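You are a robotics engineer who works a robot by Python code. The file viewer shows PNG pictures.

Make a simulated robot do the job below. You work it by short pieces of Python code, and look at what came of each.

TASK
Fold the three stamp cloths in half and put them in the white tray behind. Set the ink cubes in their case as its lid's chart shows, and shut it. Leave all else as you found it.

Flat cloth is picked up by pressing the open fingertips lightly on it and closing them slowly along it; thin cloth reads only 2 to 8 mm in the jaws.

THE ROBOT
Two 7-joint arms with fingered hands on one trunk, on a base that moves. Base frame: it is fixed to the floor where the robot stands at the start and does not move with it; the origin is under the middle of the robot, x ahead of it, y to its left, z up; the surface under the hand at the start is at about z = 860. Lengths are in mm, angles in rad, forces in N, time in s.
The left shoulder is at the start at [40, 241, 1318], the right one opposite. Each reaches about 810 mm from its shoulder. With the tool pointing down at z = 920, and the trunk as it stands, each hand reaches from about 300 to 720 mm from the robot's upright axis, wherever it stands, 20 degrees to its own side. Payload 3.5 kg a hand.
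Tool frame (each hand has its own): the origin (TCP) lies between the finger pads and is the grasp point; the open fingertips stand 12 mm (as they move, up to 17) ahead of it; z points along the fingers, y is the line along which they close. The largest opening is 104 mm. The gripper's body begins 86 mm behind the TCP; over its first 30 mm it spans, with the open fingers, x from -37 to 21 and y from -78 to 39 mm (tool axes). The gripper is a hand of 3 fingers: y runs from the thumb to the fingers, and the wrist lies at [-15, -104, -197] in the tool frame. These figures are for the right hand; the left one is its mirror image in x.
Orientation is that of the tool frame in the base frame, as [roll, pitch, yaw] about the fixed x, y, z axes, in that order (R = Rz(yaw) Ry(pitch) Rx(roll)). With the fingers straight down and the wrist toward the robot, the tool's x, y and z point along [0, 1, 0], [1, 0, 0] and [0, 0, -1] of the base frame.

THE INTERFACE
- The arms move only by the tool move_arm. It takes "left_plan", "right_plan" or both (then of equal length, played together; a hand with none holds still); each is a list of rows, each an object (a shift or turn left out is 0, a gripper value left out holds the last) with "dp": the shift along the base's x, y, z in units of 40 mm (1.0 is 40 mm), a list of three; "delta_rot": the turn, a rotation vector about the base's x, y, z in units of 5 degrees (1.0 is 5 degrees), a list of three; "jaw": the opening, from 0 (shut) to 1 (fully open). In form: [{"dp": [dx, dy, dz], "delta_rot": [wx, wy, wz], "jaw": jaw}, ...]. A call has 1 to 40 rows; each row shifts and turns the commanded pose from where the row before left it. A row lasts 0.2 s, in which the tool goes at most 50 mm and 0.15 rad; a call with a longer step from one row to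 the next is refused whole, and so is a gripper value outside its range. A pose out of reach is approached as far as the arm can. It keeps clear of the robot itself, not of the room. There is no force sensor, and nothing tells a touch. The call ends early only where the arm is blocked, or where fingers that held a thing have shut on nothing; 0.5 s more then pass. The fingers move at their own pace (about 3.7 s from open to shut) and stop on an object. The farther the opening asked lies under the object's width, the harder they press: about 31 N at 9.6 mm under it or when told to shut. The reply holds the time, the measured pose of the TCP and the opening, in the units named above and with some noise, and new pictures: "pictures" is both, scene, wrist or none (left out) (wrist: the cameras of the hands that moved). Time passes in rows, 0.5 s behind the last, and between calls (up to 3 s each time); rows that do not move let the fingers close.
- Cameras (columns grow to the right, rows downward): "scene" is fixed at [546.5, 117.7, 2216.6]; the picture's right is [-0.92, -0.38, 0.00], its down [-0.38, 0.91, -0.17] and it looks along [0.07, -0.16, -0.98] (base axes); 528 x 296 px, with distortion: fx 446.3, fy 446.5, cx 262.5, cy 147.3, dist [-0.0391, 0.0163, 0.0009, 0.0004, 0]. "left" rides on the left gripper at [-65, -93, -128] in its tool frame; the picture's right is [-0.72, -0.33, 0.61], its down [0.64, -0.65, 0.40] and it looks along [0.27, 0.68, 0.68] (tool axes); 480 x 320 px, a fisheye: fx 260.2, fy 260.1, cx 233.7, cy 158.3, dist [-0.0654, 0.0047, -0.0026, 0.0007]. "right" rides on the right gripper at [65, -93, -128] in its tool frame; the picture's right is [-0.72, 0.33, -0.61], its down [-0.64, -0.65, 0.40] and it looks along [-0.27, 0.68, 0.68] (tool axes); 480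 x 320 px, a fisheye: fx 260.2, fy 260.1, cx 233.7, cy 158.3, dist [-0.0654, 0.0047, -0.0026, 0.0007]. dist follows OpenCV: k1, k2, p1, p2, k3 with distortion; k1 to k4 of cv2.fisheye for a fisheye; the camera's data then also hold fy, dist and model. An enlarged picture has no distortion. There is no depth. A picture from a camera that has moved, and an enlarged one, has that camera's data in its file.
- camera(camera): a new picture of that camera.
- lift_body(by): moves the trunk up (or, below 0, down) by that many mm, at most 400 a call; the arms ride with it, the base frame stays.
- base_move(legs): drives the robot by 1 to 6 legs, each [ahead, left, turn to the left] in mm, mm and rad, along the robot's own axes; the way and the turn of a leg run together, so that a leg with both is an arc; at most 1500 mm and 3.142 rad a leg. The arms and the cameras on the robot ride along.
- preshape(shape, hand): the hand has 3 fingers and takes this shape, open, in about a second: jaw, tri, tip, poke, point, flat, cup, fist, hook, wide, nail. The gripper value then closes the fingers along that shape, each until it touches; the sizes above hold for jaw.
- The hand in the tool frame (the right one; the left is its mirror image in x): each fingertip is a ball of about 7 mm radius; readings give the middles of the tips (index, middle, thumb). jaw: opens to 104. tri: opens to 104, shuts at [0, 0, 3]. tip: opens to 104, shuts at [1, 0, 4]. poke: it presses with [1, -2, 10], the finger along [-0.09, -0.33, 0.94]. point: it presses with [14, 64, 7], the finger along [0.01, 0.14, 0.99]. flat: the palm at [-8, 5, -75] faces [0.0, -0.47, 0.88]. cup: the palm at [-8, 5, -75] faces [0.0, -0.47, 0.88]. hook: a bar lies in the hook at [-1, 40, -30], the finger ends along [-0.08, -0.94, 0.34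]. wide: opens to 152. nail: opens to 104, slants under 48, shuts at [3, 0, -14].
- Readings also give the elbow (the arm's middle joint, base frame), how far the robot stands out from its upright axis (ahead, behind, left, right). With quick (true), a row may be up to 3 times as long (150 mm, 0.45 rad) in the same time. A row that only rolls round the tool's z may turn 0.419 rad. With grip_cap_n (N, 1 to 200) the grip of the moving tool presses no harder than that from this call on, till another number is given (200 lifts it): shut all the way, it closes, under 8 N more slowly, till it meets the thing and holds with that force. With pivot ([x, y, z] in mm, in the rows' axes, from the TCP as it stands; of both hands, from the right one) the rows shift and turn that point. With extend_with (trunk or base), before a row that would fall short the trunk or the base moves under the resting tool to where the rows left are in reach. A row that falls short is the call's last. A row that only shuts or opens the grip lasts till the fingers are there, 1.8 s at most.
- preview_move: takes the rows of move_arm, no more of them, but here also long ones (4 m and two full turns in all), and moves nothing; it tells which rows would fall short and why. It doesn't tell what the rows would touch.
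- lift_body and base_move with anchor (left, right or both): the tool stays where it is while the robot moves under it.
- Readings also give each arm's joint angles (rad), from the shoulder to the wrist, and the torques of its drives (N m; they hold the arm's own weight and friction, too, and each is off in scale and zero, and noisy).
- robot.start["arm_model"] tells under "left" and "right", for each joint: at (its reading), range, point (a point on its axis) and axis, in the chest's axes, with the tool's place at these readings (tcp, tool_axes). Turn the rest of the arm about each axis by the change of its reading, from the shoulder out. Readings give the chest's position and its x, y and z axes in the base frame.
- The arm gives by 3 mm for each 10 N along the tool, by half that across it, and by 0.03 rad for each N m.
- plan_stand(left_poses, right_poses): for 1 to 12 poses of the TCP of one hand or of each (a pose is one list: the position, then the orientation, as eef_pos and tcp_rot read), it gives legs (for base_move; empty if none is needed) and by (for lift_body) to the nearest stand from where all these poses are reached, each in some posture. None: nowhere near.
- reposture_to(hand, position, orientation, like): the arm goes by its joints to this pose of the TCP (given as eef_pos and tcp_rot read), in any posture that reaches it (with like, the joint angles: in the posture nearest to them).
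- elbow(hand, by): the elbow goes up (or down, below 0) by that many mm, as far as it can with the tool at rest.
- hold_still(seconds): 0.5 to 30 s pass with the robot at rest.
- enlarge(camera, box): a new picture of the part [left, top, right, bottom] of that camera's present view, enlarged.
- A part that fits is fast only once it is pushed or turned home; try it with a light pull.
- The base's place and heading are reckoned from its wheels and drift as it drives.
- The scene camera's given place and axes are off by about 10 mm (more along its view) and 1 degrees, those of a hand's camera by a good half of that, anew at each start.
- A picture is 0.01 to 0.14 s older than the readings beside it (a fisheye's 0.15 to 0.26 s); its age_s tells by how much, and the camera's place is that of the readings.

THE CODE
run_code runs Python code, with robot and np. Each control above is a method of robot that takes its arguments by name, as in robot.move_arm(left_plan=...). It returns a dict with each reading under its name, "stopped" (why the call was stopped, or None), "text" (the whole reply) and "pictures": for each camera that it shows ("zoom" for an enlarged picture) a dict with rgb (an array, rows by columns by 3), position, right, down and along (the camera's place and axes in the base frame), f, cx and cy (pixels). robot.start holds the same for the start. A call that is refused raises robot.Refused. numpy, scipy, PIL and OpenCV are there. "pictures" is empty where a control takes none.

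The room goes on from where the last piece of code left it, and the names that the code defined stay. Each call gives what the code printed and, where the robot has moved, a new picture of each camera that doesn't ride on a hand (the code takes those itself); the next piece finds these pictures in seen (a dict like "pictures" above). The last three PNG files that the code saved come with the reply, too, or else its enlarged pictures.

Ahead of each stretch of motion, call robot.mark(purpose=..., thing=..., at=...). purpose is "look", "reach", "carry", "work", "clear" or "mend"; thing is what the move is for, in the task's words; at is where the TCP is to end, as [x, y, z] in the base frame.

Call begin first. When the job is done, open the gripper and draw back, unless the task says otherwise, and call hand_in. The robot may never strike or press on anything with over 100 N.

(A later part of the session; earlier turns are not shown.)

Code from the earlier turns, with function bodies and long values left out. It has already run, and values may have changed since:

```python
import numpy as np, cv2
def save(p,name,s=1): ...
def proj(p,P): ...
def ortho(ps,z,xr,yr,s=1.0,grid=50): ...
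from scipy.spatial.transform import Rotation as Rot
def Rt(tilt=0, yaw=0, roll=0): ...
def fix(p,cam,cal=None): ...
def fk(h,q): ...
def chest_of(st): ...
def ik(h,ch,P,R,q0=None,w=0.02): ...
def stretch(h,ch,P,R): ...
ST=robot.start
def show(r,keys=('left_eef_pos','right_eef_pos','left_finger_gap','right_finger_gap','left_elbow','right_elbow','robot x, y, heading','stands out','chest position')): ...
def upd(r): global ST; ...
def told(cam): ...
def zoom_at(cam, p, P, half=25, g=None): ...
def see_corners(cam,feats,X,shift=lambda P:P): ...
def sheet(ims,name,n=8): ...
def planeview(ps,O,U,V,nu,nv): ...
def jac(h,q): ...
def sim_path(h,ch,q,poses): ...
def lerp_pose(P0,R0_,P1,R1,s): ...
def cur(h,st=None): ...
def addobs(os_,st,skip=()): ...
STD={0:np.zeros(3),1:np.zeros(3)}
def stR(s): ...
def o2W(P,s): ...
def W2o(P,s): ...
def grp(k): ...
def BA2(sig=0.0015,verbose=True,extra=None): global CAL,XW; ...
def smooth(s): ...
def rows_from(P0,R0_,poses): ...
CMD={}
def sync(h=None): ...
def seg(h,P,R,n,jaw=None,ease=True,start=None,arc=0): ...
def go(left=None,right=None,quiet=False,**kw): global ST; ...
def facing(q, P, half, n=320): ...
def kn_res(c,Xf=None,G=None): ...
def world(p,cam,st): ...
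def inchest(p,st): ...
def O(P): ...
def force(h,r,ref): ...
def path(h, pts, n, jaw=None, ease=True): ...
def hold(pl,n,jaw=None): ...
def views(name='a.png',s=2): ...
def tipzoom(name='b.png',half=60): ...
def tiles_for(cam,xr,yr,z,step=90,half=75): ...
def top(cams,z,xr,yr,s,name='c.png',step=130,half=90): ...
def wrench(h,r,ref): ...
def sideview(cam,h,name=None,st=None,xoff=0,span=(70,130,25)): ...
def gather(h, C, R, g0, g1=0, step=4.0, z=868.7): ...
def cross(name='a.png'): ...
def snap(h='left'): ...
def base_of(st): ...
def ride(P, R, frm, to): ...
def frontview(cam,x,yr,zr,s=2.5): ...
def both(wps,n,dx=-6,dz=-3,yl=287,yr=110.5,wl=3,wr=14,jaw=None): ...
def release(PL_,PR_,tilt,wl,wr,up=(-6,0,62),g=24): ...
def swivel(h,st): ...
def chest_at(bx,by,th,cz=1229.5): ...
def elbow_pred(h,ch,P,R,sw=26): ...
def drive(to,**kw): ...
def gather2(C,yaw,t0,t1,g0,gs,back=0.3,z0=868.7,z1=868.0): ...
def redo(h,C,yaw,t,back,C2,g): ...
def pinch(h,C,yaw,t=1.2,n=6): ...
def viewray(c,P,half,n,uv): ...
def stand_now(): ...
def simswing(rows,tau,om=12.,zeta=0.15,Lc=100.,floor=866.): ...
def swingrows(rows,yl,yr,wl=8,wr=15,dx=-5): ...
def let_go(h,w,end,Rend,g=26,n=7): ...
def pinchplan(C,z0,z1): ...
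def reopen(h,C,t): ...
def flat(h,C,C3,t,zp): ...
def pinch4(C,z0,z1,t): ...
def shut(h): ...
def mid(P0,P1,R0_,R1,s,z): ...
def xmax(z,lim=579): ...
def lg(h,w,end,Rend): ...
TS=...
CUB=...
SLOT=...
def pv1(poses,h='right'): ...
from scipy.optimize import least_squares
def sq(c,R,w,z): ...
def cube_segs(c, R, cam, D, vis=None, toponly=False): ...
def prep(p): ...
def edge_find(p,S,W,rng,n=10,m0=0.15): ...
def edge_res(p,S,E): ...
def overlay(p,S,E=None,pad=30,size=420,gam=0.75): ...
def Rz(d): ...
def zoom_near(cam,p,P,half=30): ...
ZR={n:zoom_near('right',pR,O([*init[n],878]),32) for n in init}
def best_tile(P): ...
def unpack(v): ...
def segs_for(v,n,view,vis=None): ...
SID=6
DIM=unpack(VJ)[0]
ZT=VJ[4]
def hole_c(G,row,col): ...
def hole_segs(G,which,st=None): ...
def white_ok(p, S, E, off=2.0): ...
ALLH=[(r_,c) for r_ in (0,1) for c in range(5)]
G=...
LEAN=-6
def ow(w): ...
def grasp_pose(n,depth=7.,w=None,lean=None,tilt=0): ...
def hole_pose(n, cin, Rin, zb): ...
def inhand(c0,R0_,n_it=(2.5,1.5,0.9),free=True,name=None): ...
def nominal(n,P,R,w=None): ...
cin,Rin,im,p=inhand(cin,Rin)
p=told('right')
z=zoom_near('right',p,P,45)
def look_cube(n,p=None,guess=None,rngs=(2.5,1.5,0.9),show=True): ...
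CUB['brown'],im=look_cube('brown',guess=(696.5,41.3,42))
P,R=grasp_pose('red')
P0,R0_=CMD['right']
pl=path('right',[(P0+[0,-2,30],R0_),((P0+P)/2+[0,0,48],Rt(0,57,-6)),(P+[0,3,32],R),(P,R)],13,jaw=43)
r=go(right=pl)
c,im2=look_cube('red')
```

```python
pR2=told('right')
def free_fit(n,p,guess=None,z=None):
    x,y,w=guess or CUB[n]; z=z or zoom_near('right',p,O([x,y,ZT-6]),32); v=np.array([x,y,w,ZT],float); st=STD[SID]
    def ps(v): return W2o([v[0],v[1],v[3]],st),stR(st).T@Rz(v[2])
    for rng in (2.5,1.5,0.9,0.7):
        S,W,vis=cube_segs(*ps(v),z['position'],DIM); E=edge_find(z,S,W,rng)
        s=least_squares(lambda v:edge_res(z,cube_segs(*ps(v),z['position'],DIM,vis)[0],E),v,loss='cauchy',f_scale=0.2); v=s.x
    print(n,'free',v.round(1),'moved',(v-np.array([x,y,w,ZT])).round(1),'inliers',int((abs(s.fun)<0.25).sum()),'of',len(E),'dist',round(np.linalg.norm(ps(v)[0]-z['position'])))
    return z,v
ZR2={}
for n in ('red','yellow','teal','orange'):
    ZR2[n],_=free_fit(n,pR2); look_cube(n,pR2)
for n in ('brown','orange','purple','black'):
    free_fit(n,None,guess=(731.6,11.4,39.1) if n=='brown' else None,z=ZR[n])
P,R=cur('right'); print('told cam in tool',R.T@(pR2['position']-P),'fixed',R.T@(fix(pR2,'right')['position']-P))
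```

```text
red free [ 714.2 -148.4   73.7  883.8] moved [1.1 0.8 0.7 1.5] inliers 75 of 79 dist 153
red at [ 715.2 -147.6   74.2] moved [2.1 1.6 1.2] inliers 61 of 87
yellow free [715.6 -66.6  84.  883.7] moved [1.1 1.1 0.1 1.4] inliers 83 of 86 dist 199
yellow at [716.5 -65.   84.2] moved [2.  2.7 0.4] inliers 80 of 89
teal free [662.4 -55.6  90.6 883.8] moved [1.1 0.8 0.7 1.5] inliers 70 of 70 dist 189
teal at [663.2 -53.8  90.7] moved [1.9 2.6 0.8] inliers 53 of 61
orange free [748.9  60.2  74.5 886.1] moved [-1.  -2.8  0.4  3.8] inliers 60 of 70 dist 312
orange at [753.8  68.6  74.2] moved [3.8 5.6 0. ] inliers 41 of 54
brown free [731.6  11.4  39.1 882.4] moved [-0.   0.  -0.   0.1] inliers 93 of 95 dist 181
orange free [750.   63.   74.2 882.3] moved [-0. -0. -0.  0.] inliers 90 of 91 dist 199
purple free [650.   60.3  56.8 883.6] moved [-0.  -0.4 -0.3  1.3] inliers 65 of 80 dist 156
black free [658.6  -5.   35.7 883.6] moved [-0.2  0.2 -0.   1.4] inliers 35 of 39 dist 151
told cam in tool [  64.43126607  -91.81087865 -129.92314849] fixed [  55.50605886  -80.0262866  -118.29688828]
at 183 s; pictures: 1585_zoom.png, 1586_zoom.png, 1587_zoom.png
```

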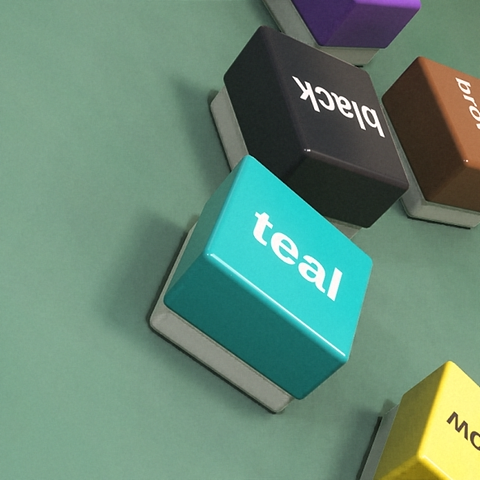

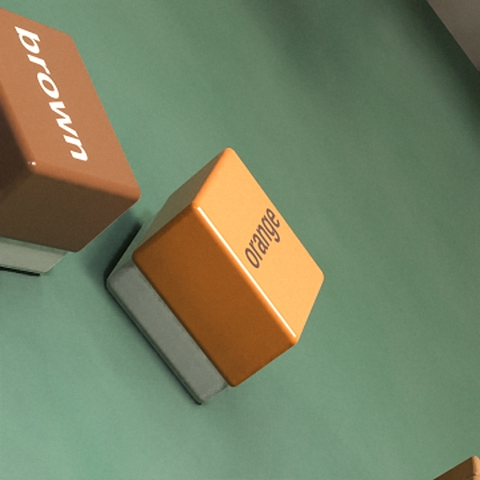

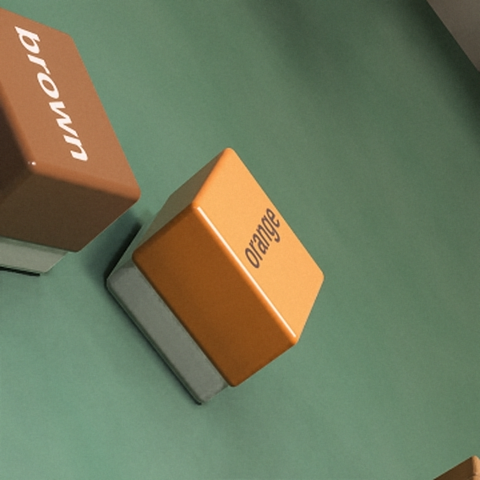

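```python
P,R=CMD['right']; P=P+np.array([0.7,0.8,0])
r=go(right=[(P,R,37),(P,R,32),(P,R,27),(P,R,23),(P,R,23)],grip_cap_n=8); print(r['right_fingertips'])
cin,Rin=nominal('red',*cur('right')); cin=cin+R.T@np.array([1.1,0.8,1.5])
cin,Rin,im,p=inhand(cin,Rin); print(cin); save(im,'a.png'); save(p,'b.png',2)
```

```text
right pos [713.5, -140.6, 880.2] err [-0.1  0.3  1.1] [-0.1  0.  -0.2] gap 29.4 elbow [527.0, -448.0, 1186.0] tq [8.69, 1.39, 4.57, 1.49, 0.13, 0.58, -0.07]
t 185.2 out [770.0, 240.0, 340.0, 570.0] chest [293.4, 28.3, 1230.7]
[[6.0, 21.9, 3.7], [-11.2, 21.9, 3.8], [-0.5, -21.0, 3.2]]
in hand: shift [ 0.4  2.2 -0.2] turn [ 0.9 -1.8  0.8] inliers 78 of 80 top [ 716.9 -139.8  883.9] tilt [-1.5  1.3]
[-3.40447254  1.71051019 -3.39121805]
at 185 s; pictures: scene, a.png, b.png
```

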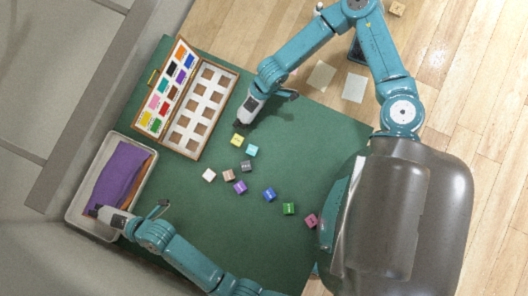

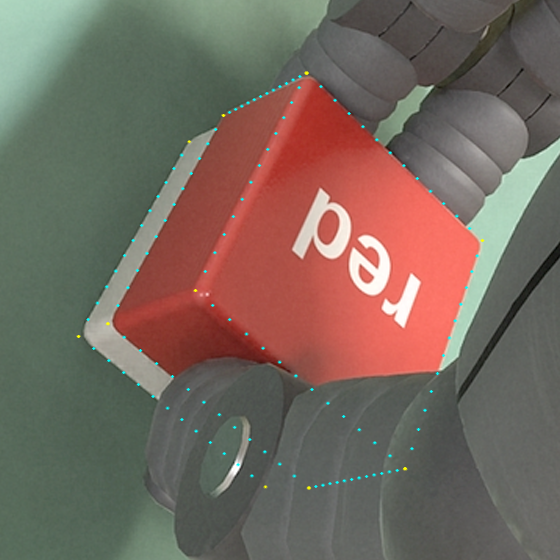

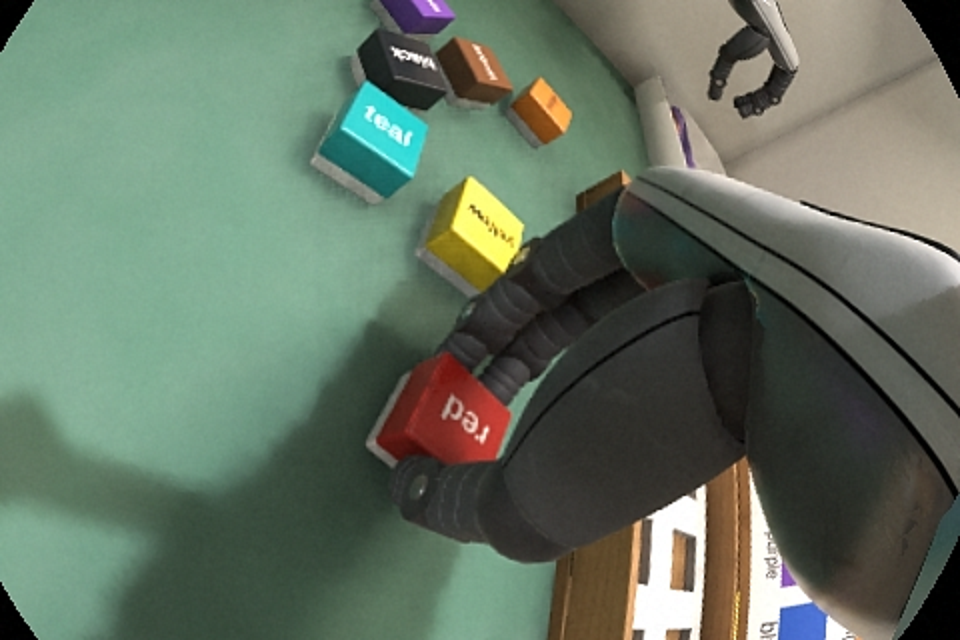

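```python
def carry_plan(P1,R1,n=None,zc=930):
    P0,R0_=CMD['right']; d=np.linalg.norm((P1-P0)[:2]); ang=np.degrees(Rot.from_matrix(R1@R0_.T).magnitude())
    n=n or int(max(10,7+d/32,4+ang/5.2))
    def at(s,z):
        p,r_=lerp_pose(P0,R0_,P1,R1,s); p=p.copy(); p[2]=z; return (p,r_)
    k=min(0.3,30/d)
    return path('right',[at(1.5/d,max(P0[2]+22,min(P0[2]+30,zc-10))),at(k,zc-2),at(1-k,zc),(P1,R1)],n)
def fit_holes(p,which,dG=None,rngs=(2.5,1.5,0.9)):
    # shift of the grid (x,y,z,yaw) as this picture shows it
    Z={h:zoom_near('right',p,O(hole_c(G,*h)),30) for h in which}; v=np.zeros(4) if dG is None else np.array(dG,float); c0=np.mean([hole_c(G,*h) for h in which],0)
    def Gv(v):
        g=G.copy(); g[:2]=(c0+Rz(v[3])@(np.r_[G[:2],G[6]]-c0))[:2]+v[:2]; g[6]+=v[2]; g[2]+=v[3]; return g
    for rng in rngs:
        ob=[]
        for h in which:
            S=hole_segs(Gv(v),[h],STD[SID]); ob.append((h,white_ok(Z[h],S,edge_find(Z[h],S,[1]*4,rng))))
        s=least_squares(lambda v:np.r_[np.concatenate([edge_res(Z[h],hole_segs(Gv(v),[h],STD[SID]),E) for h,E in ob]),v*[0.03,0.03,0.1,0.2]],v,loss='cauchy',f_scale=0.2); v=s.x
    print('holes shift',v.round(2),'inliers',int((abs(s.fun[:-4])<0.25).sum()),[(h,len(E)) for h,E in ob])
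    return Gv(v),Z
def hole_pose(n,cin,Rin,zb,g=None):
    g=G if g is None else g
    c=O(hole_c(g,*SLOT[n])); c[2]=zb+DIM['h']+(g[6]-G[6]); Rc=Rz(ow(g[2]+90)); R=Rc@Rin.T; return c-R@cin,R
def full_overlay(p,g,extra=(),s=2):
    q=fix(p,'right'); im=cv2.resize(p['rgb'],None,fx=s,fy=s,interpolation=cv2.INTER_CUBIC)
    for A,B in hole_segs(g,ALLH,STD[SID]):
        for t in np.linspace(0,1,6):
            uv=(proj(q,A*(1-t)+B*t)+0.5)*s-0.5
            if np.all(np.abs(uv)<5000): cv2.circle(im,(int(uv[0]*16),int(uv[1]*16)),16,(0,255,255),-1,cv2.LINE_AA,4)
    return im
P1,R1=hole_pose('red',cin,Rin,884.); pl=carry_plan(P1,R1)
print([q[0].round().tolist() for q in pl]); print(pv1(pl))
robot.mark(purpose='carry',thing='red ink cube',at=[float(v) for v in P1-[0,0,17]])
r=go(right=pl); print(r['right_fingertips'])
cin,Rin,im,p=inhand(cin,Rin); print(cin); save(im,'a.png'); save(full_overlay(p,G),'b.png')
```

```text
[[714.0, -141.0, 886.0], [714.0, -141.0, 901.0], [718.0, -137.0, 917.0], [736.0, -124.0, 928.0], [755.0, -109.0, 929.0], [776.0, -93.0, 930.0], [795.0, -78.0, 930.0], [811.0, -66.0, 929.0], [823.0, -57.0, 919.0], [830.0, -52.0, 908.0], [832.0, -50.0, 904.0]]
every row is in reach
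right 
right pos [831.4, -50.0, 904.5] err [-0.7 -0.   0.8] [ 0.  -0.1 -0.1] gap 29.4 elbow [618.0, -329.0, 1165.0] tq [14.42, 0.7, 5.16, 1.35, 0.33, 0.48, -0.1]
t 188.0 out [770.0, 240.0, 340.0, 470.0] chest [293.6, 28.4, 1230.0]
[[6.0, 21.9, 3.7], [-11.2, 21.9, 3.8], [-0.5, -21.0, 3.2]]
in hand: shift [-0.1 -0.2  0.2] turn [ 0.3 -1.   0.5] inliers 78 of 82 top [834.7 -48.6 907.9] tilt [-1.1  0.3]
[-3.47559867  1.47989846 -3.16716786]
at 188 s; pictures: scene, a.png, b.png
```

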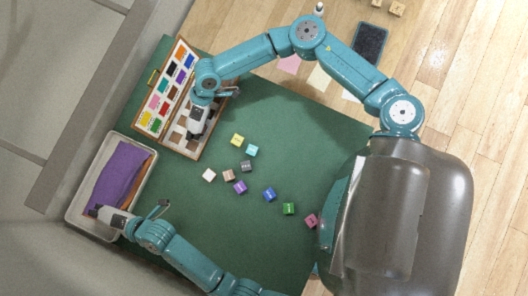

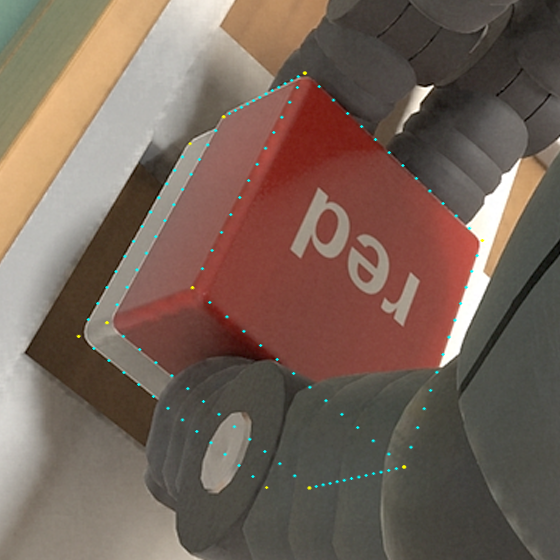

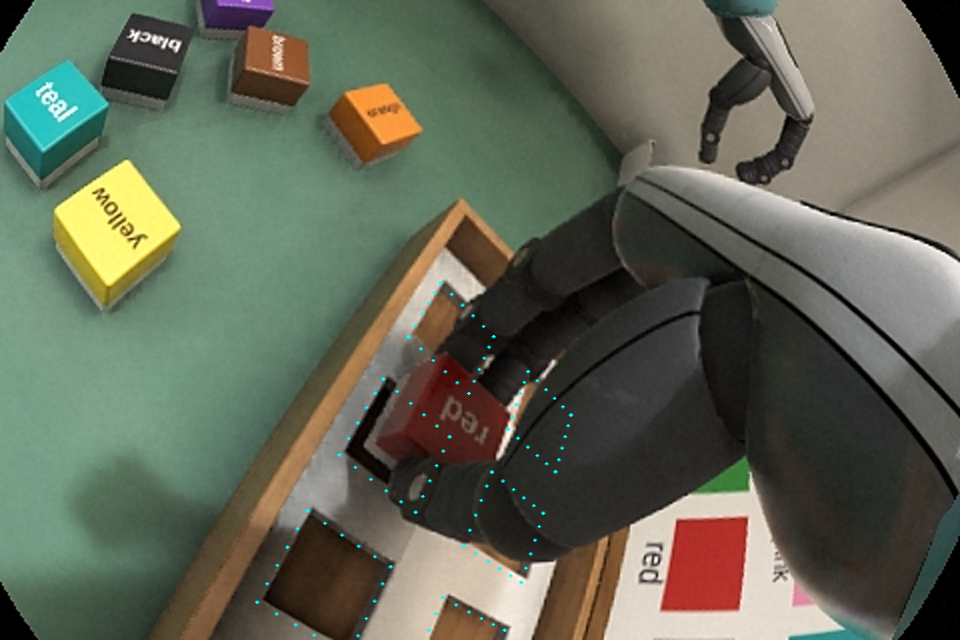

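```python
def white_ok(p,S,E,off=1.6):
    if len(E)==0: return E
    keep=[]; im=cv2.GaussianBlur(p['rgb'],(0,0),1.2).astype(float); g=im.min(2); mx=im.max(2); H,W_=g.shape
    for e in E:
        k=int(e[0]); c=np.mean([S[k-k%4+i][0] for i in range(4)],0); A,B=S[k]; P=A*(1-e[1])+B*e[1]; o=(A+B)/2-c; o/=np.linalg.norm(o)
        d=proj(p,P+o*off)-proj(p,P); a=e[2:4]+d; b=e[2:4]-d
        ia=(int(np.clip(a[1],0,H-1)),int(np.clip(a[0],0,W_-1))); ib=(int(np.clip(b[1],0,H-1)),int(np.clip(b[0],0,W_-1)))
        keep.append(g[ia]>75 and g[ia]>0.72*mx[ia] and g[ia]>g[ib]*1.2)
    return E[np.array(keep)]
g1,Z=fit_holes(p,[(0,0),(0,1),(0,2),(1,2)])
save(np.hstack([overlay(Z[h],hole_segs(g1,[h],STD[SID])) for h in Z]),'a.png')
P,R=cur('right'); cc=P+R@cin; Rc=R@Rin
print('cube bottom centre',(cc-Rc[:,2]*DIM['h']).round(1),'hole',O(hole_c(g1,0,1)).round(1),'yaw',np.degrees(np.arctan2(Rc[1,0],Rc[0,0])).round(1),ow(g1[2]+90))
```

```text
holes shift [ 0.98  1.41  1.31 -0.03] inliers 75 [((0, 0), 19), ((0, 1), 11), ((0, 2), 33), ((1, 2), 23)]
cube bottom centre [835.1 -48.7 884.6] hole [836.3 -47.  874.6] yaw 87.8 88.35652328735912
at 188 s; pictures: a.png
```

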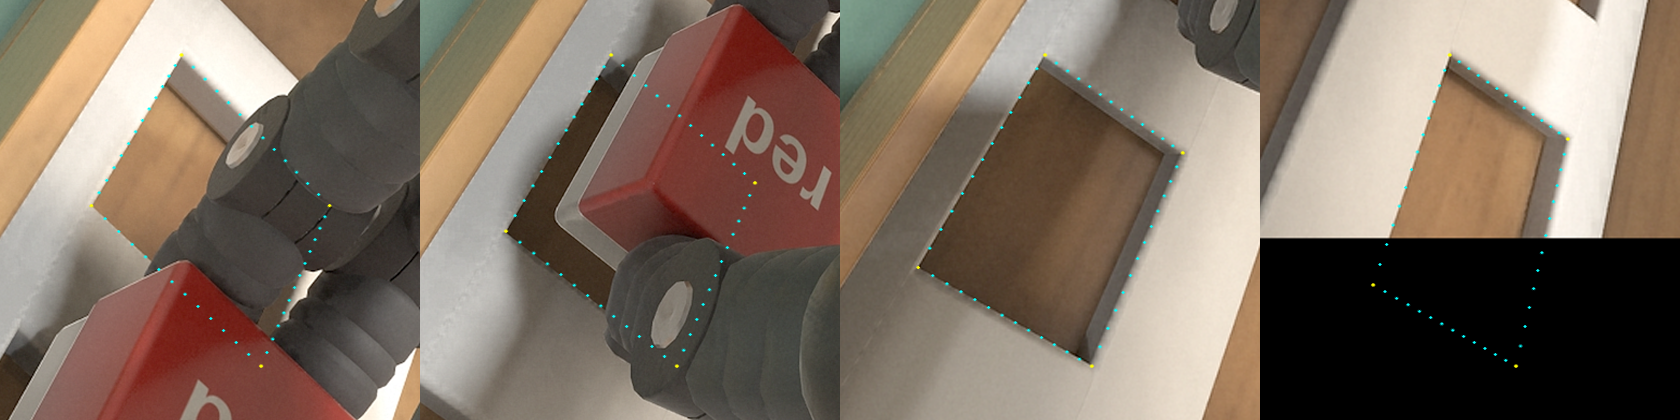

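```python
def seat_plan(n,cin,Rin,g,zb,off=(0,0,0)):
    Pm,Rm=cur('right'); Pc,Rc_=CMD['right']; Pt,Rt_=hole_pose(n,cin,Rin,zb,g); Pt=Pt+np.array(off)
    P1=Pc+(Pt-Pm); R1=(Rt_@Rm.T)@Rc_; print('move by',(P1-Pc).round(1),np.degrees(Rot.from_matrix(R1@Rc_.T).as_rotvec()).round(1))
    dz=Pc[2]-P1[2]
    return [(np.r_[P1[:2],Pc[2]-dz*k],R1,None) for k in (0.12,0.35,0.62,0.87,1.0)]
pl=seat_plan('red',cin,Rin,g1,866.8)
r=go(right=pl); print(r['right_fingertips'])
cin2,Rin2,im,p=inhand(cin,Rin); save(im,'a.png'); save(full_overlay(p,g1),'b.png')
```

```text
move by [  1.5   1.7 -16.4] [0.3 1.1 0.5]
right pos [833.7, -48.1, 888.7] err [0.  0.2 1.5] [-0.1 -0.2 -0. ] gap 29.4 elbow [620.0, -319.0, 1154.0] tq [13.95, 0.44, 4.37, 1.19, 0.27, 0.36, -0.05]
t 189.3 out [770.0, 240.0, 340.0, 460.0] chest [293.6, 28.3, 1230.0]
[[6.0, 21.9, 3.7], [-11.2, 21.9, 3.8], [-0.5, -21.0, 3.2]]
in hand: shift [ 0.3 -0.3 -0.5] turn [0.1 0.4 0.2] inliers 66 of 82 top [836.6 -47.  892.5] tilt [0.4 0.2]
at 189 s; pictures: scene, a.png, b.png
```

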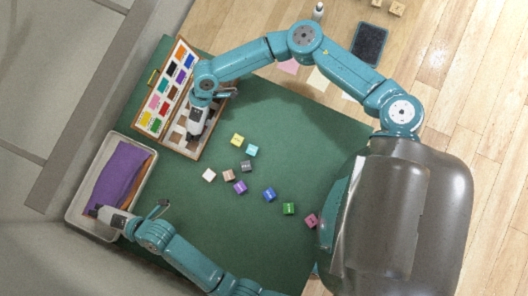

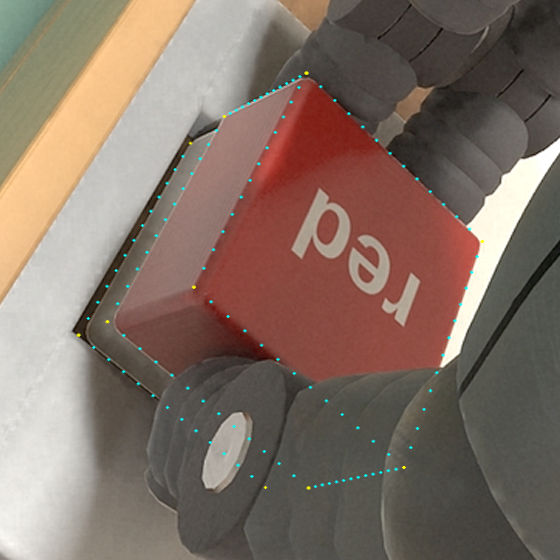

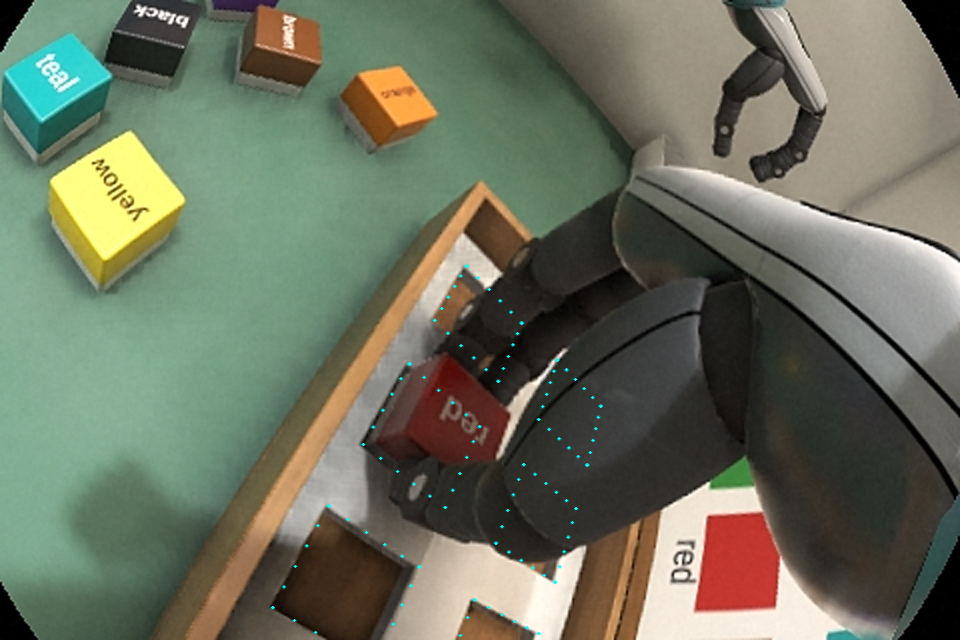

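```python
PL_,RL_=cur('left'); z=zoom_near('right',p,PL_+RL_@np.array([0,0,-20]),55)
k=0.1
im=planeview([z],PL_+RL_@np.array([0,-60,-70]),RL_[:,1]*k,RL_[:,2]*k,1200,900); im=(255*(im/255.)**0.6).astype(np.uint8)
for yy in range(-60,61,10): cv2.line(im,(int((yy+60)/k),0),(int((yy+60)/k),900),(0,255,255),1); cv2.putText(im,str(yy),(int((yy+60)/k)+2,14),0,0.5,(255,0,0),1)
for zz in range(-70,21,10): cv2.line(im,(0,int((zz+70)/k)),(1200,int((zz+70)/k)),(0,255,255),1); cv2.putText(im,str(zz),(2,int((zz+70)/k)-2),0,0.5,(255,0,0),1)
d=PL_-z['position']; print(RL_.T@d/np.linalg.norm(d),ST['left_fingertips']); save(im,'a.png')
# case rim in the world, from the scene tiles
def rim_segs(v,st=None):
    c=np.array([G[0]+v[0],G[1]+v[1],v[4]]); R=Rz(G[2]); T=np.array([c+R@np.array([a*v[2],b*v[3],0]) for a,b in ((1,1),(-1,1),(-1,-1),(1,-1))])
    if st is not None: T=np.array([W2o(t,st) for t in T])
    return [(T[i],T[(i+1)%4]) for i in range(4)]
q=world(zoom_at('right',p,O([810,20,897]),45),'right',SID)
save(np.hstack([ortho(q,898.3,(780,860),(-10,60),8,grid=10),ortho(TS,897,(780,860),(-10,60),8,grid=10)]),'b.png')
```

```text
[0.84323598 0.42953759 0.3231881 ] [[-5.6, 19.5, 4.9], [10.6, 20.0, 3.9], [0.0, -21.5, 2.9]]
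at 189 s; pictures: a.png, b.png
```

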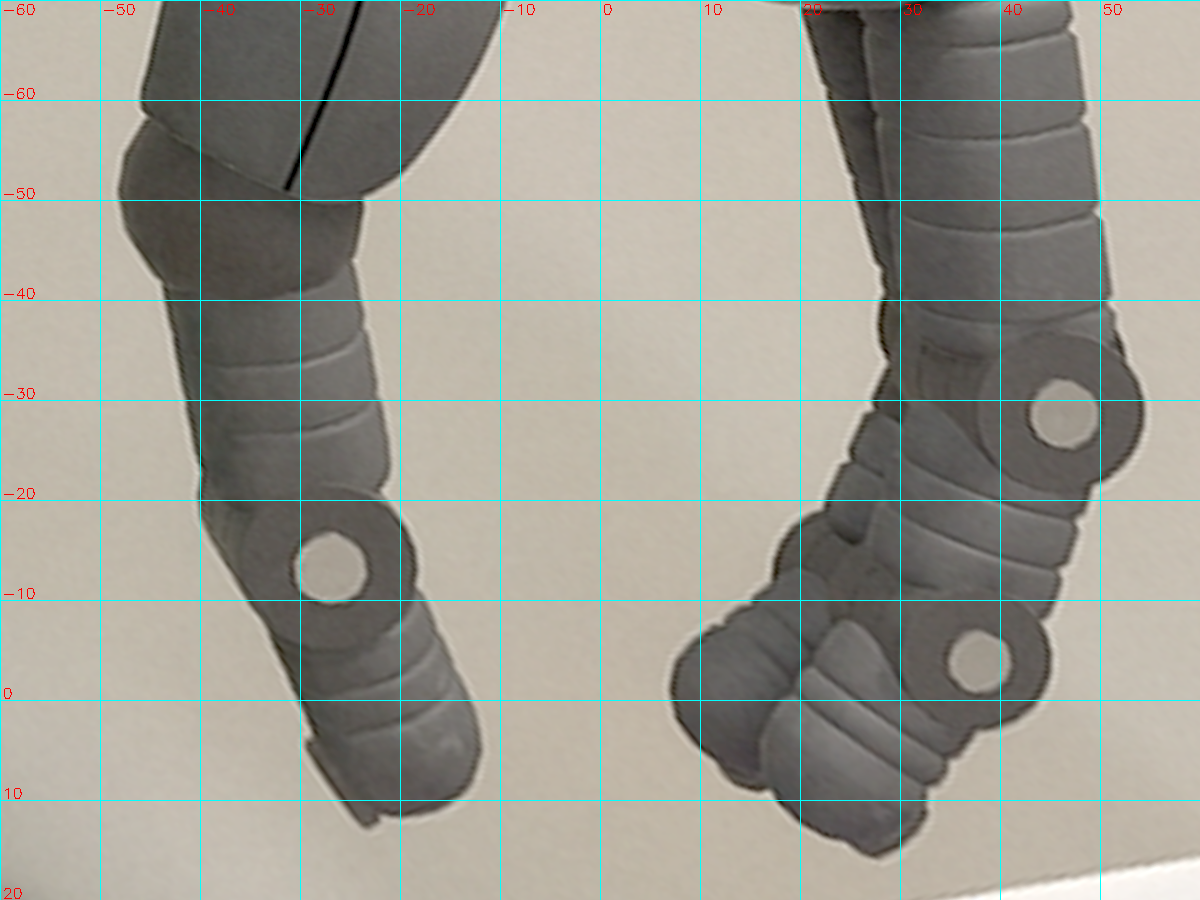

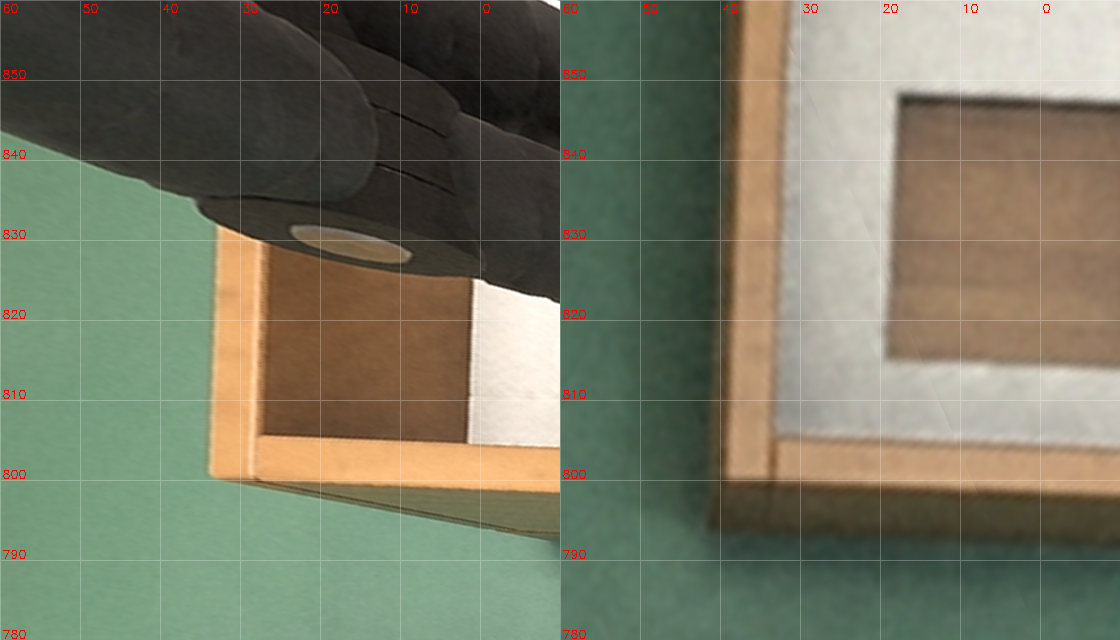

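```python
RIM=893.6
def grasp_pose(n,depth=7.,w=None,lean=None,tilt=0):
    x,y,w0=CUB[n]; w=w0 if w is None else w; R=Rt(tilt,ow(w)+0.5,LEAN if lean is None else lean)
    c=O([x,y,ZT+0.4-depth]); return c-R@np.array([-1.8,0.4,3.7]),R
def reach_plan(P,R,g=42,zc=922,g0=37,n=None):
    P0,R0_=CMD['right']; d=np.linalg.norm((P-P0)[:2]); ang=np.degrees(Rot.from_matrix(R@R0_.T).magnitude()); n=n or int(max(11,8+d/32,5+ang/5.))
    def at(s,z):
        p,r_=lerp_pose(P0,R0_,P,R,s); p=p.copy(); p[2]=z; return (p,r_)
    k=min(0.3,28/d)
    pl=path('right',[at(1.0/d,min(P0[2]+20,zc-8)),at(k,zc),at(1-k,zc-4),at(1-1.0/d,P[2]+21),(P,R)],n)
    return [(q[0],q[1],(g0 if i<2 else g)) for i,q in enumerate(pl)]
def cube_free(n,p,guess=None,w=None,rngs=(2.5,1.5,0.9,0.7),b=(1.1,0.8,1.5),size=480):
    x,y,w0=guess or CUB[n]; z=zoom_near('right',p,O([x,y,ZT-6]),32); v0=np.array([x+b[0],y+b[1],w0,ZT+b[2]],float); v=v0.copy(); st=STD[SID]
    def ps(v): return W2o([v[0],v[1],v[3]],st),stR(st).T@Rz(v[2])
    for rng in rngs:
        S,W,vis=cube_segs(*ps(v),z['position'],DIM); E=edge_find(z,S,W,rng)
        s=least_squares(lambda v:np.r_[edge_res(z,cube_segs(*ps(v),z['position'],DIM,vis)[0],E),(v[3]-v0[3])*0.2],v,loss='cauchy',f_scale=0.2); v=s.x
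    ni=int((abs(s.fun[:-1])<0.25).sum()); print(n,'seen off by',(v-v0).round(1),'inliers',ni,'of',len(E))
    return v,v-v0,ni,overlay(z,cube_segs(*ps(v),z['position'],DIM)[0],size=size)
def near_holes(n):
    r_,c=SLOT[n]; return [(a,b) for a in (0,1) for b in range(5) if (abs(b-c)<=1 or b==c+2 and a==0) and (a,b) not in FILLED and not(a==1 and r_==0 and b<=c)]
def take(n,depth=7.,w=None,lean=None,tilt=0,pre=(),g=42,zb=884.,zc=922):
    global cin,Rin,g1,pH
    P,R=grasp_pose(n,depth,w,lean,tilt); pl=reach_plan(P,R,g,zc)
    t=pv1(pl)
    if not t.startswith('every'): print(t); return False
    robot.mark(purpose='reach',thing=n+' ink cube',at=[float(v) for v in P])
    r=go(right=pl)
    if r['stopped']: return False
    return grip_carry(n,w,zb)
def grip_carry(n,w=None,zb=884.,force=False):
    global cin,Rin,g1,pH
    p=told('right'); v,d,ni,im0=cube_free(n,p)
    if not force and (ni<30 or np.abs(d[:2]).max()>3 or abs(d[2])>5): save(im0,'a.png'); save(p,'b.png',2); print('not as expected'); return False
    P,R=CMD['right']; r=go(right=[(P,R,36),(P,R,31),(P,R,26),(P,R,23),(P,R,23)],quiet=True,grip_cap_n=8); print('gap',r['right_finger_gap'],r['right_fingertips'])
    if not 27<r['right_finger_gap']<33: save(im0,'a.png'); save(told('right'),'b.png',2); return False
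    Pm,Rm=cur('right'); ww=v[2] if w is None else v[2]+90*round((w-v[2])/90); cin=Rm.T@(O([v[0],v[1],v[3]])-Pm); cin[1]=1.5; Rin=Rm.T@Rz(ow(ww))
    P1,R1=hole_pose(n,cin,Rin,zb+1.0); P1=P1+[1.5,1.4,0]; pl=carry_plan(P1,R1); t=pv1(pl)
    if not t.startswith('every'): print(t); return False
    robot.mark(purpose='carry',thing=n+' ink cube',at=[float(v) for v in P1-[0,0,zb-868]])
    r=go(right=pl)
    return measure(n,im0)
def measure(n,im0=None,which=None):
    global cin,Rin,g1,pH
    cin,Rin,im,pH=inhand(cin,Rin); print('cin',cin.round(1))
    g1,Z=fit_holes(pH,which or near_holes(n),dG=[1,1.4,1.3,0])
    P,R=cur('right'); cc=P+R@cin; Rc=R@Rin
    print('cube bottom',(cc-Rc[:,2]*DIM['h']).round(1),'hole',O(hole_c(g1,*SLOT[n])).round(1),'yaw',np.degrees(np.arctan2(Rc[1,0],Rc[0,0])).round(1),round(ow(g1[2]+90),1))
    ims=[cv2.resize(i,(420,420)) for i in ([im0] if im0 is not None else [])+[im]]+[overlay(Z[h],hole_segs(g1,[h],STD[SID])) for h in list(Z)[:6]]
    ims+=[np.zeros_like(ims[0])]*(-len(ims)%4); save(np.vstack([np.hstack(ims[i:i+4]) for i in range(0,len(ims),4)]),'a.png'); save(full_overlay(pH,g1),'b.png'); return True
FILLED={(0,1)}
P,R=CMD['right']; robot.mark(purpose='clear',thing='red ink cube',at=[float(v) for v in P+[0,0,30]])
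r=go(right=[(P-[0,0,0.7],R,None),(P-[0,0,0.7],R,37)],quiet=True); print(r['right_finger_gap'])
take('yellow',depth=5.0)
```

```text
36.1
right pos [713.1, -61.9, 882.3] err [-0.7 -0.4  1.1] [ 0.1  0.2 -0. ] gap 41.1 elbow [578.0, -398.0, 1178.0] tq [10.04, 0.41, 4.56, 1.45, 0.05, 0.8, -0.07]
t 193.4 out [770.0, 240.0, 340.0, 530.0] chest [293.6, 28.3, 1230.0]
yellow seen off by [-0.3 -0.1  0.1 -0.2] inliers 68 of 70
gap 30.7 [[6.2, 21.4, 3.8], [-11.3, 22.2, 2.8], [-0.4, -22.5, 2.6]]
right pos [892.2, 5.3, 908.5] err [-0.8 -0.7  1.2] [ 0.1  0.2 -0.3] gap 30.4 elbow [643.0, -229.0, 1161.0] tq [16.45, -0.1, 3.31, 1.21, 0.35, 0.38, 0.02]
t 197.6 out [770.0, 240.0, 340.0, 370.0] chest [293.4, 28.3, 1230.8]
in hand: shift [ 0.1 -1.1 -0.6] turn [-0.2 -0.6 -1.2] inliers 72 of 76 top [895.5   5.6 910.1] tilt [-0.4 -0.1]
cin [-3.4  0.4 -1.3]
holes shift [ 3.21 -0.54 -0.42  0.12] inliers 113 [((0, 0), 40), ((0, 2), 40), ((1, 0), 12), ((1, 1), 22)]
cube bottom [895.7   5.6 886.8] hole [898.1   5.6 872.9] yaw 89.2 88.5
at 198 s; pictures: scene, a.png, b.png
```

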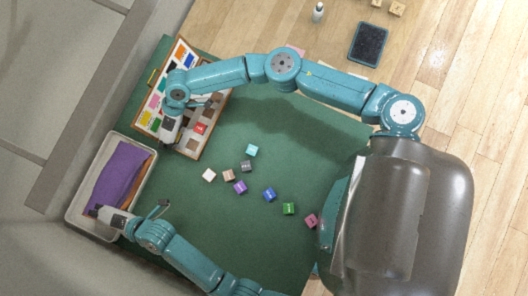

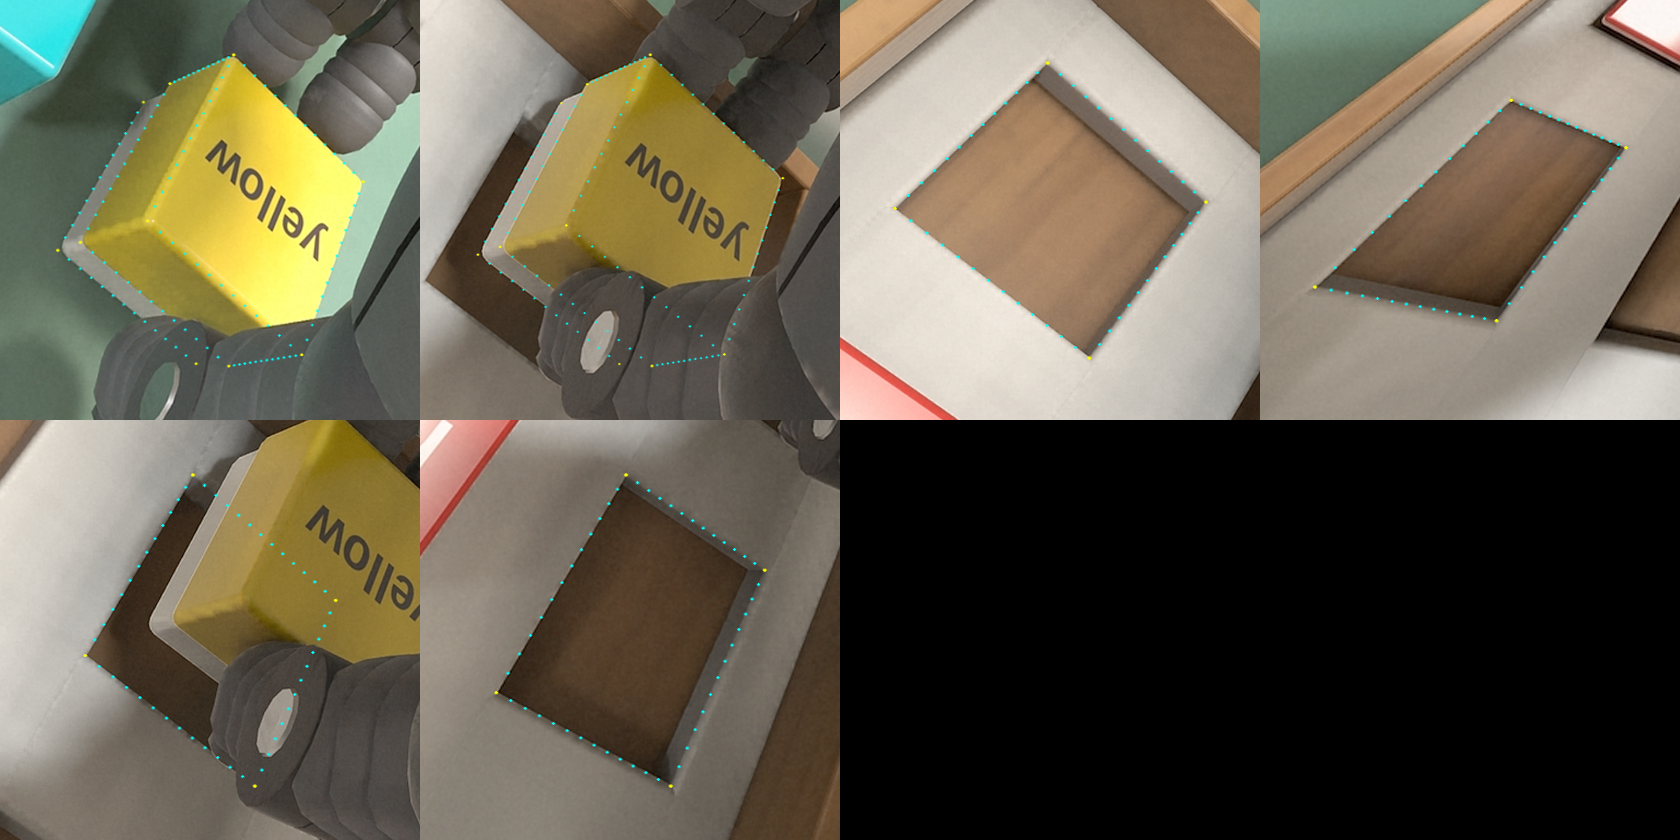

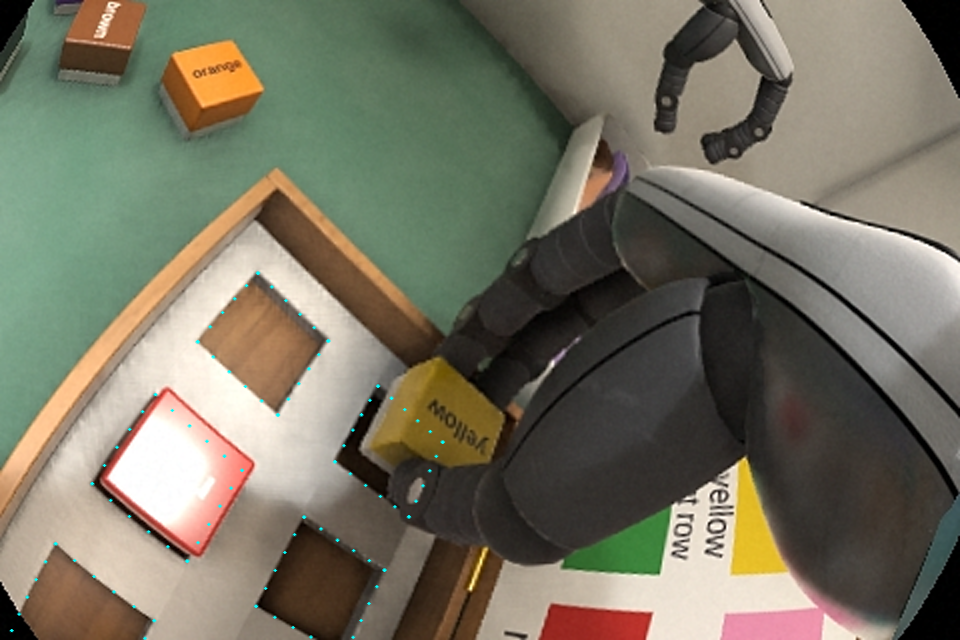

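```python
pl=seat_plan('yellow',cin,Rin,g1,876.4,off=(0,-0.6,0)); P,R,_=pl[-1]
r=go(right=pl+[(P,R,None)]); 
c2,R2,im,p=inhand(cin,Rin); Pm,Rm=cur('right'); g2,Z=fit_holes(p,[(0,0),(1,0),(1,1)],dG=[3,-0.5,-0.4,0])
print('bottom',(Pm+Rm@c2-(Rm@R2)[:,2]*DIM['h']).round(1),'hole',O(hole_c(g2,1,0)).round(1))
d=(Pm+Rm@c2-(Rm@R2)[:,2]*DIM['h'])-O(hole_c(g2,1,0))
if np.abs(d[:2]).max()<1.3:
    robot.mark(purpose='clear',thing='yellow ink cube',at=[float(v) for v in P+[0,0,25]])
    r=go(right=[(P,R,35.5)],quiet=True); print(r['right_finger_gap'])
p2=told('right'); z=zoom_near('right',p2,O(hole_c(g2,1,0))+[0,0,10],40)
save(np.hstack([im,overlay(z,hole_segs(g2,[(1,0)],STD[SID])+cube_segs(O(hole_c(g2,1,0))+[0,0,16.8],Rz(ow(G[2])),z['position'],DIM)[0],size=560)]),'a.png')
```

```text
move by [  2.6  -0.6 -10.8] [-0.1  0.4 -0.7]
right pos [895.7, 5.2, 899.6] err [ 0.1 -0.2  3.1] [ 0.   0.1 -0.2] gap 30.7 elbow [642.0, -218.0, 1156.0] tq [14.51, -0.78, 2.62, 1.19, 0.3, 0.1, -0.09]
t 198.9 out [770.0, 240.0, 340.0, 360.0] chest [293.0, 28.2, 1230.9]
in hand: shift [ 0.  0. -0.] turn [-0.2 -0.5  0. ] inliers 74 of 77 top [899.    5.5 901.2] tilt [-0.6 -0.1]
holes shift [ 1.71 -0.64  0.93  0.15] inliers 85 [((0, 0), 40), ((1, 0), 14), ((1, 1), 31)]
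bottom [899.2   5.5 877.9] hole [896.6   5.5 874.2]
at 199 s; pictures: scene, a.png
```

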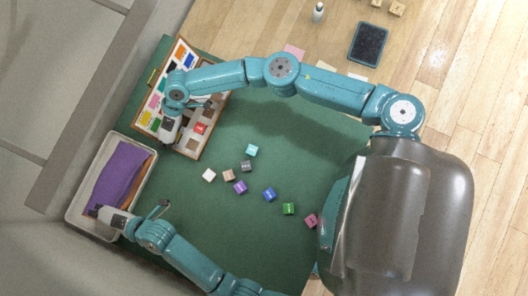

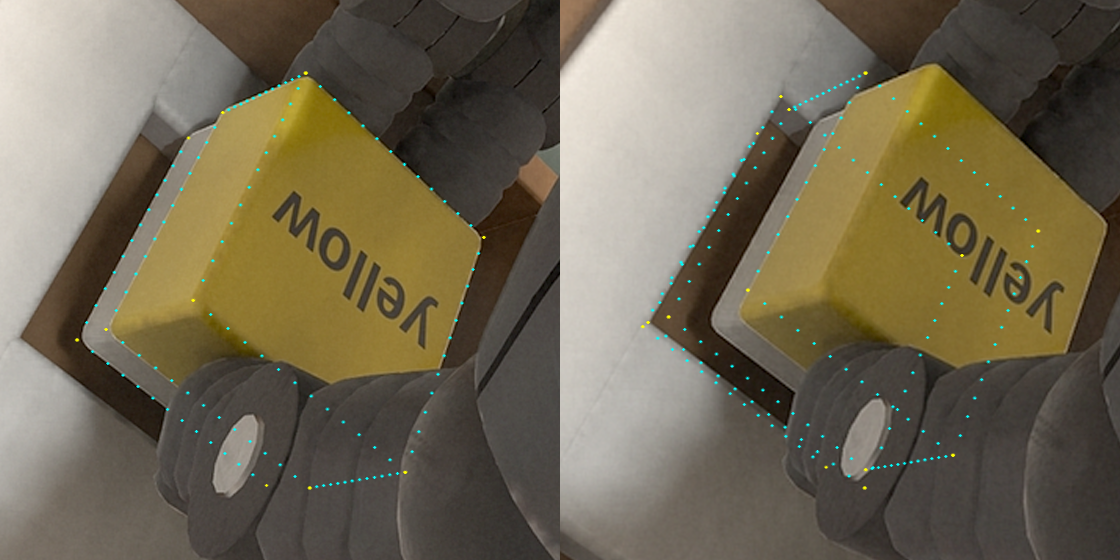

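```python
def rel(n,which):
    global cin,Rin,g1
    cin,Rin,im,p=inhand(cin,Rin); Pm,Rm=cur('right'); g1,Z=fit_holes(p,which,dG=[1.5,0,0.5,0]); Rc=Rm@Rin
    d=(Pm+Rm@cin-Rc[:,2]*DIM['h'])-O(hole_c(g1,*SLOT[n])); dy=np.degrees(np.arctan2(Rc[1,0],Rc[0,0]))-ow(g1[2]+90); print('bottom minus hole',d.round(1),'yaw',round(dy,1)); return d,im
def seated(n,g=None,size=560):
    g=g1 if g is None else g
    p2=told('right'); c=O(hole_c(g,*SLOT[n])); z=zoom_near('right',p2,c+[0,0,10],40)
    return overlay(z,cube_segs(c+[0,0,16.8],Rz(ow(G[2])),z['position'],DIM)[0],size=size)
robot.mark(purpose='carry',thing='yellow ink cube',at=[float(v) for v in P+[-2.3,0,0.5]])
P,R=CMD['right']; P=P+[-2.3,-0.5,0.7]
r=go(right=[(P,R,None)])
d,im=rel('yellow',[(0,0),(1,0),(1,1),(0,2)])
if np.abs(d[:2]).max()<1.3:
    robot.mark(purpose='clear',thing='yellow ink cube',at=[float(v) for v in P+[0,0,25]])
    r=go(right=[(P,R,35.5)]); print(r['right_finger_gap'])
save(np.hstack([im,seated('yellow')]),'a.png')
```

```text
right pos [893.3, 4.8, 899.1] err [ 0.  -0.1  1.9] [ 0.   0.1 -0.3] gap 30.4 elbow [642.0, -222.0, 1155.0] tq [15.16, -0.92, 2.78, 1.86, 0.45, -0.06, -0.02]
t 199.6 out [770.0, 240.0, 340.0, 360.0] chest [293.3, 28.1, 1230.9]
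in hand: shift [ 0.1 -0.2  0.2] turn [-0.3 -0.5  0.4] inliers 74 of 76 top [896.5   4.8 900.5] tilt [-0.6 -0.3]
holes shift [ 0.94 -0.53  1.32  0.14] inliers 116 [((0, 0), 40), ((1, 0), 12), ((1, 1), 25), ((0, 2), 40)]
bottom minus hole [ 0.9 -0.7  2.5] yaw -0.4
right pos [893.2, 4.5, 898.9] err [-0.1 -0.4  1.7] [ 0.   0.  -0.2] gap 32.5 elbow [642.0, -223.0, 1155.0] tq [16.24, -0.69, 3.18, 1.85, 0.56, -0.06, -0.03]
t 200.4 out [770.0, 240.0, 340.0, 360.0] chest [293.3, 28.1, 1230.8]
32.5
at 200 s; pictures: scene, a.png
```

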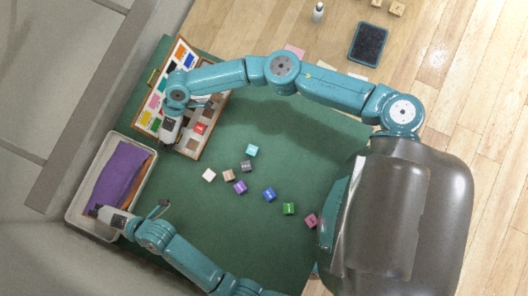

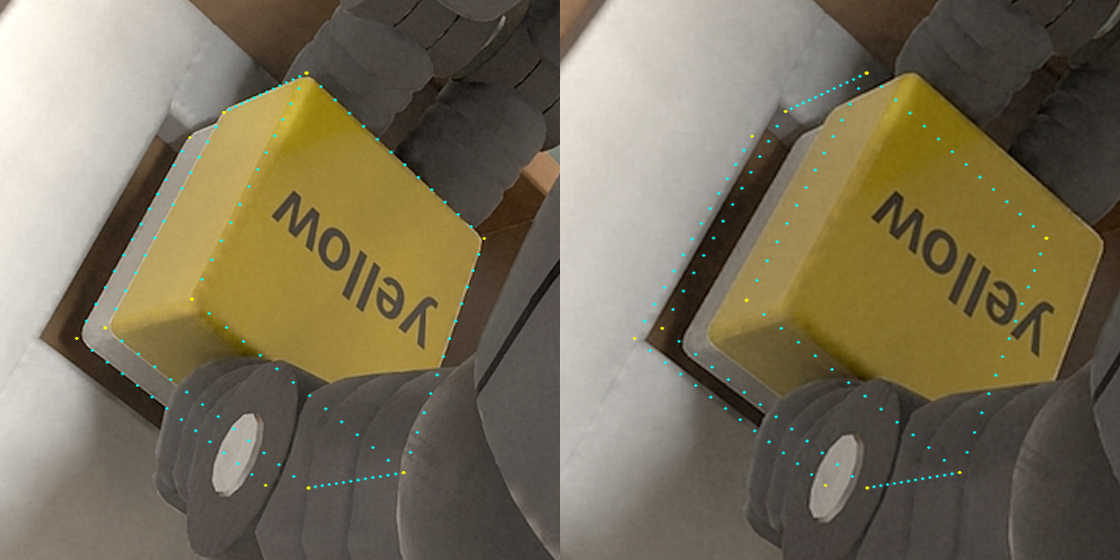

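```python
print(ST['right_fingertips']); im0=seated('yellow')
P,R=CMD['right']; P=P+[-0.3,-0.5,0.5]
r=go(right=[(P,R,39),(P,R,39)]); print(r['right_fingertips'])
save(np.hstack([im0,seated('yellow')]),'a.png'); save(told('right'),'b.png',2)
```

```text
[[5.6, 23.3, 3.9], [-10.1, 21.0, 3.6], [-0.3, -24.8, 3.2]]
right pos [893.4, 3.2, 899.9] err [ 0.4 -1.2  2.2] [ 0.   0.  -0.3] gap 37.4 elbow [642.0, -224.0, 1156.0] tq [15.04, -2.16, 3.05, 2.26, 0.7, 0.36, -0.04]
t 202.2 out [770.0, 240.0, 340.0, 360.0] chest [293.1, 27.9, 1230.9]
[[6.8, 23.5, 4.1], [-11.0, 25.0, 2.4], [0.6, -26.3, 2.6]]
at 202 s; pictures: scene, a.png, b.png
```

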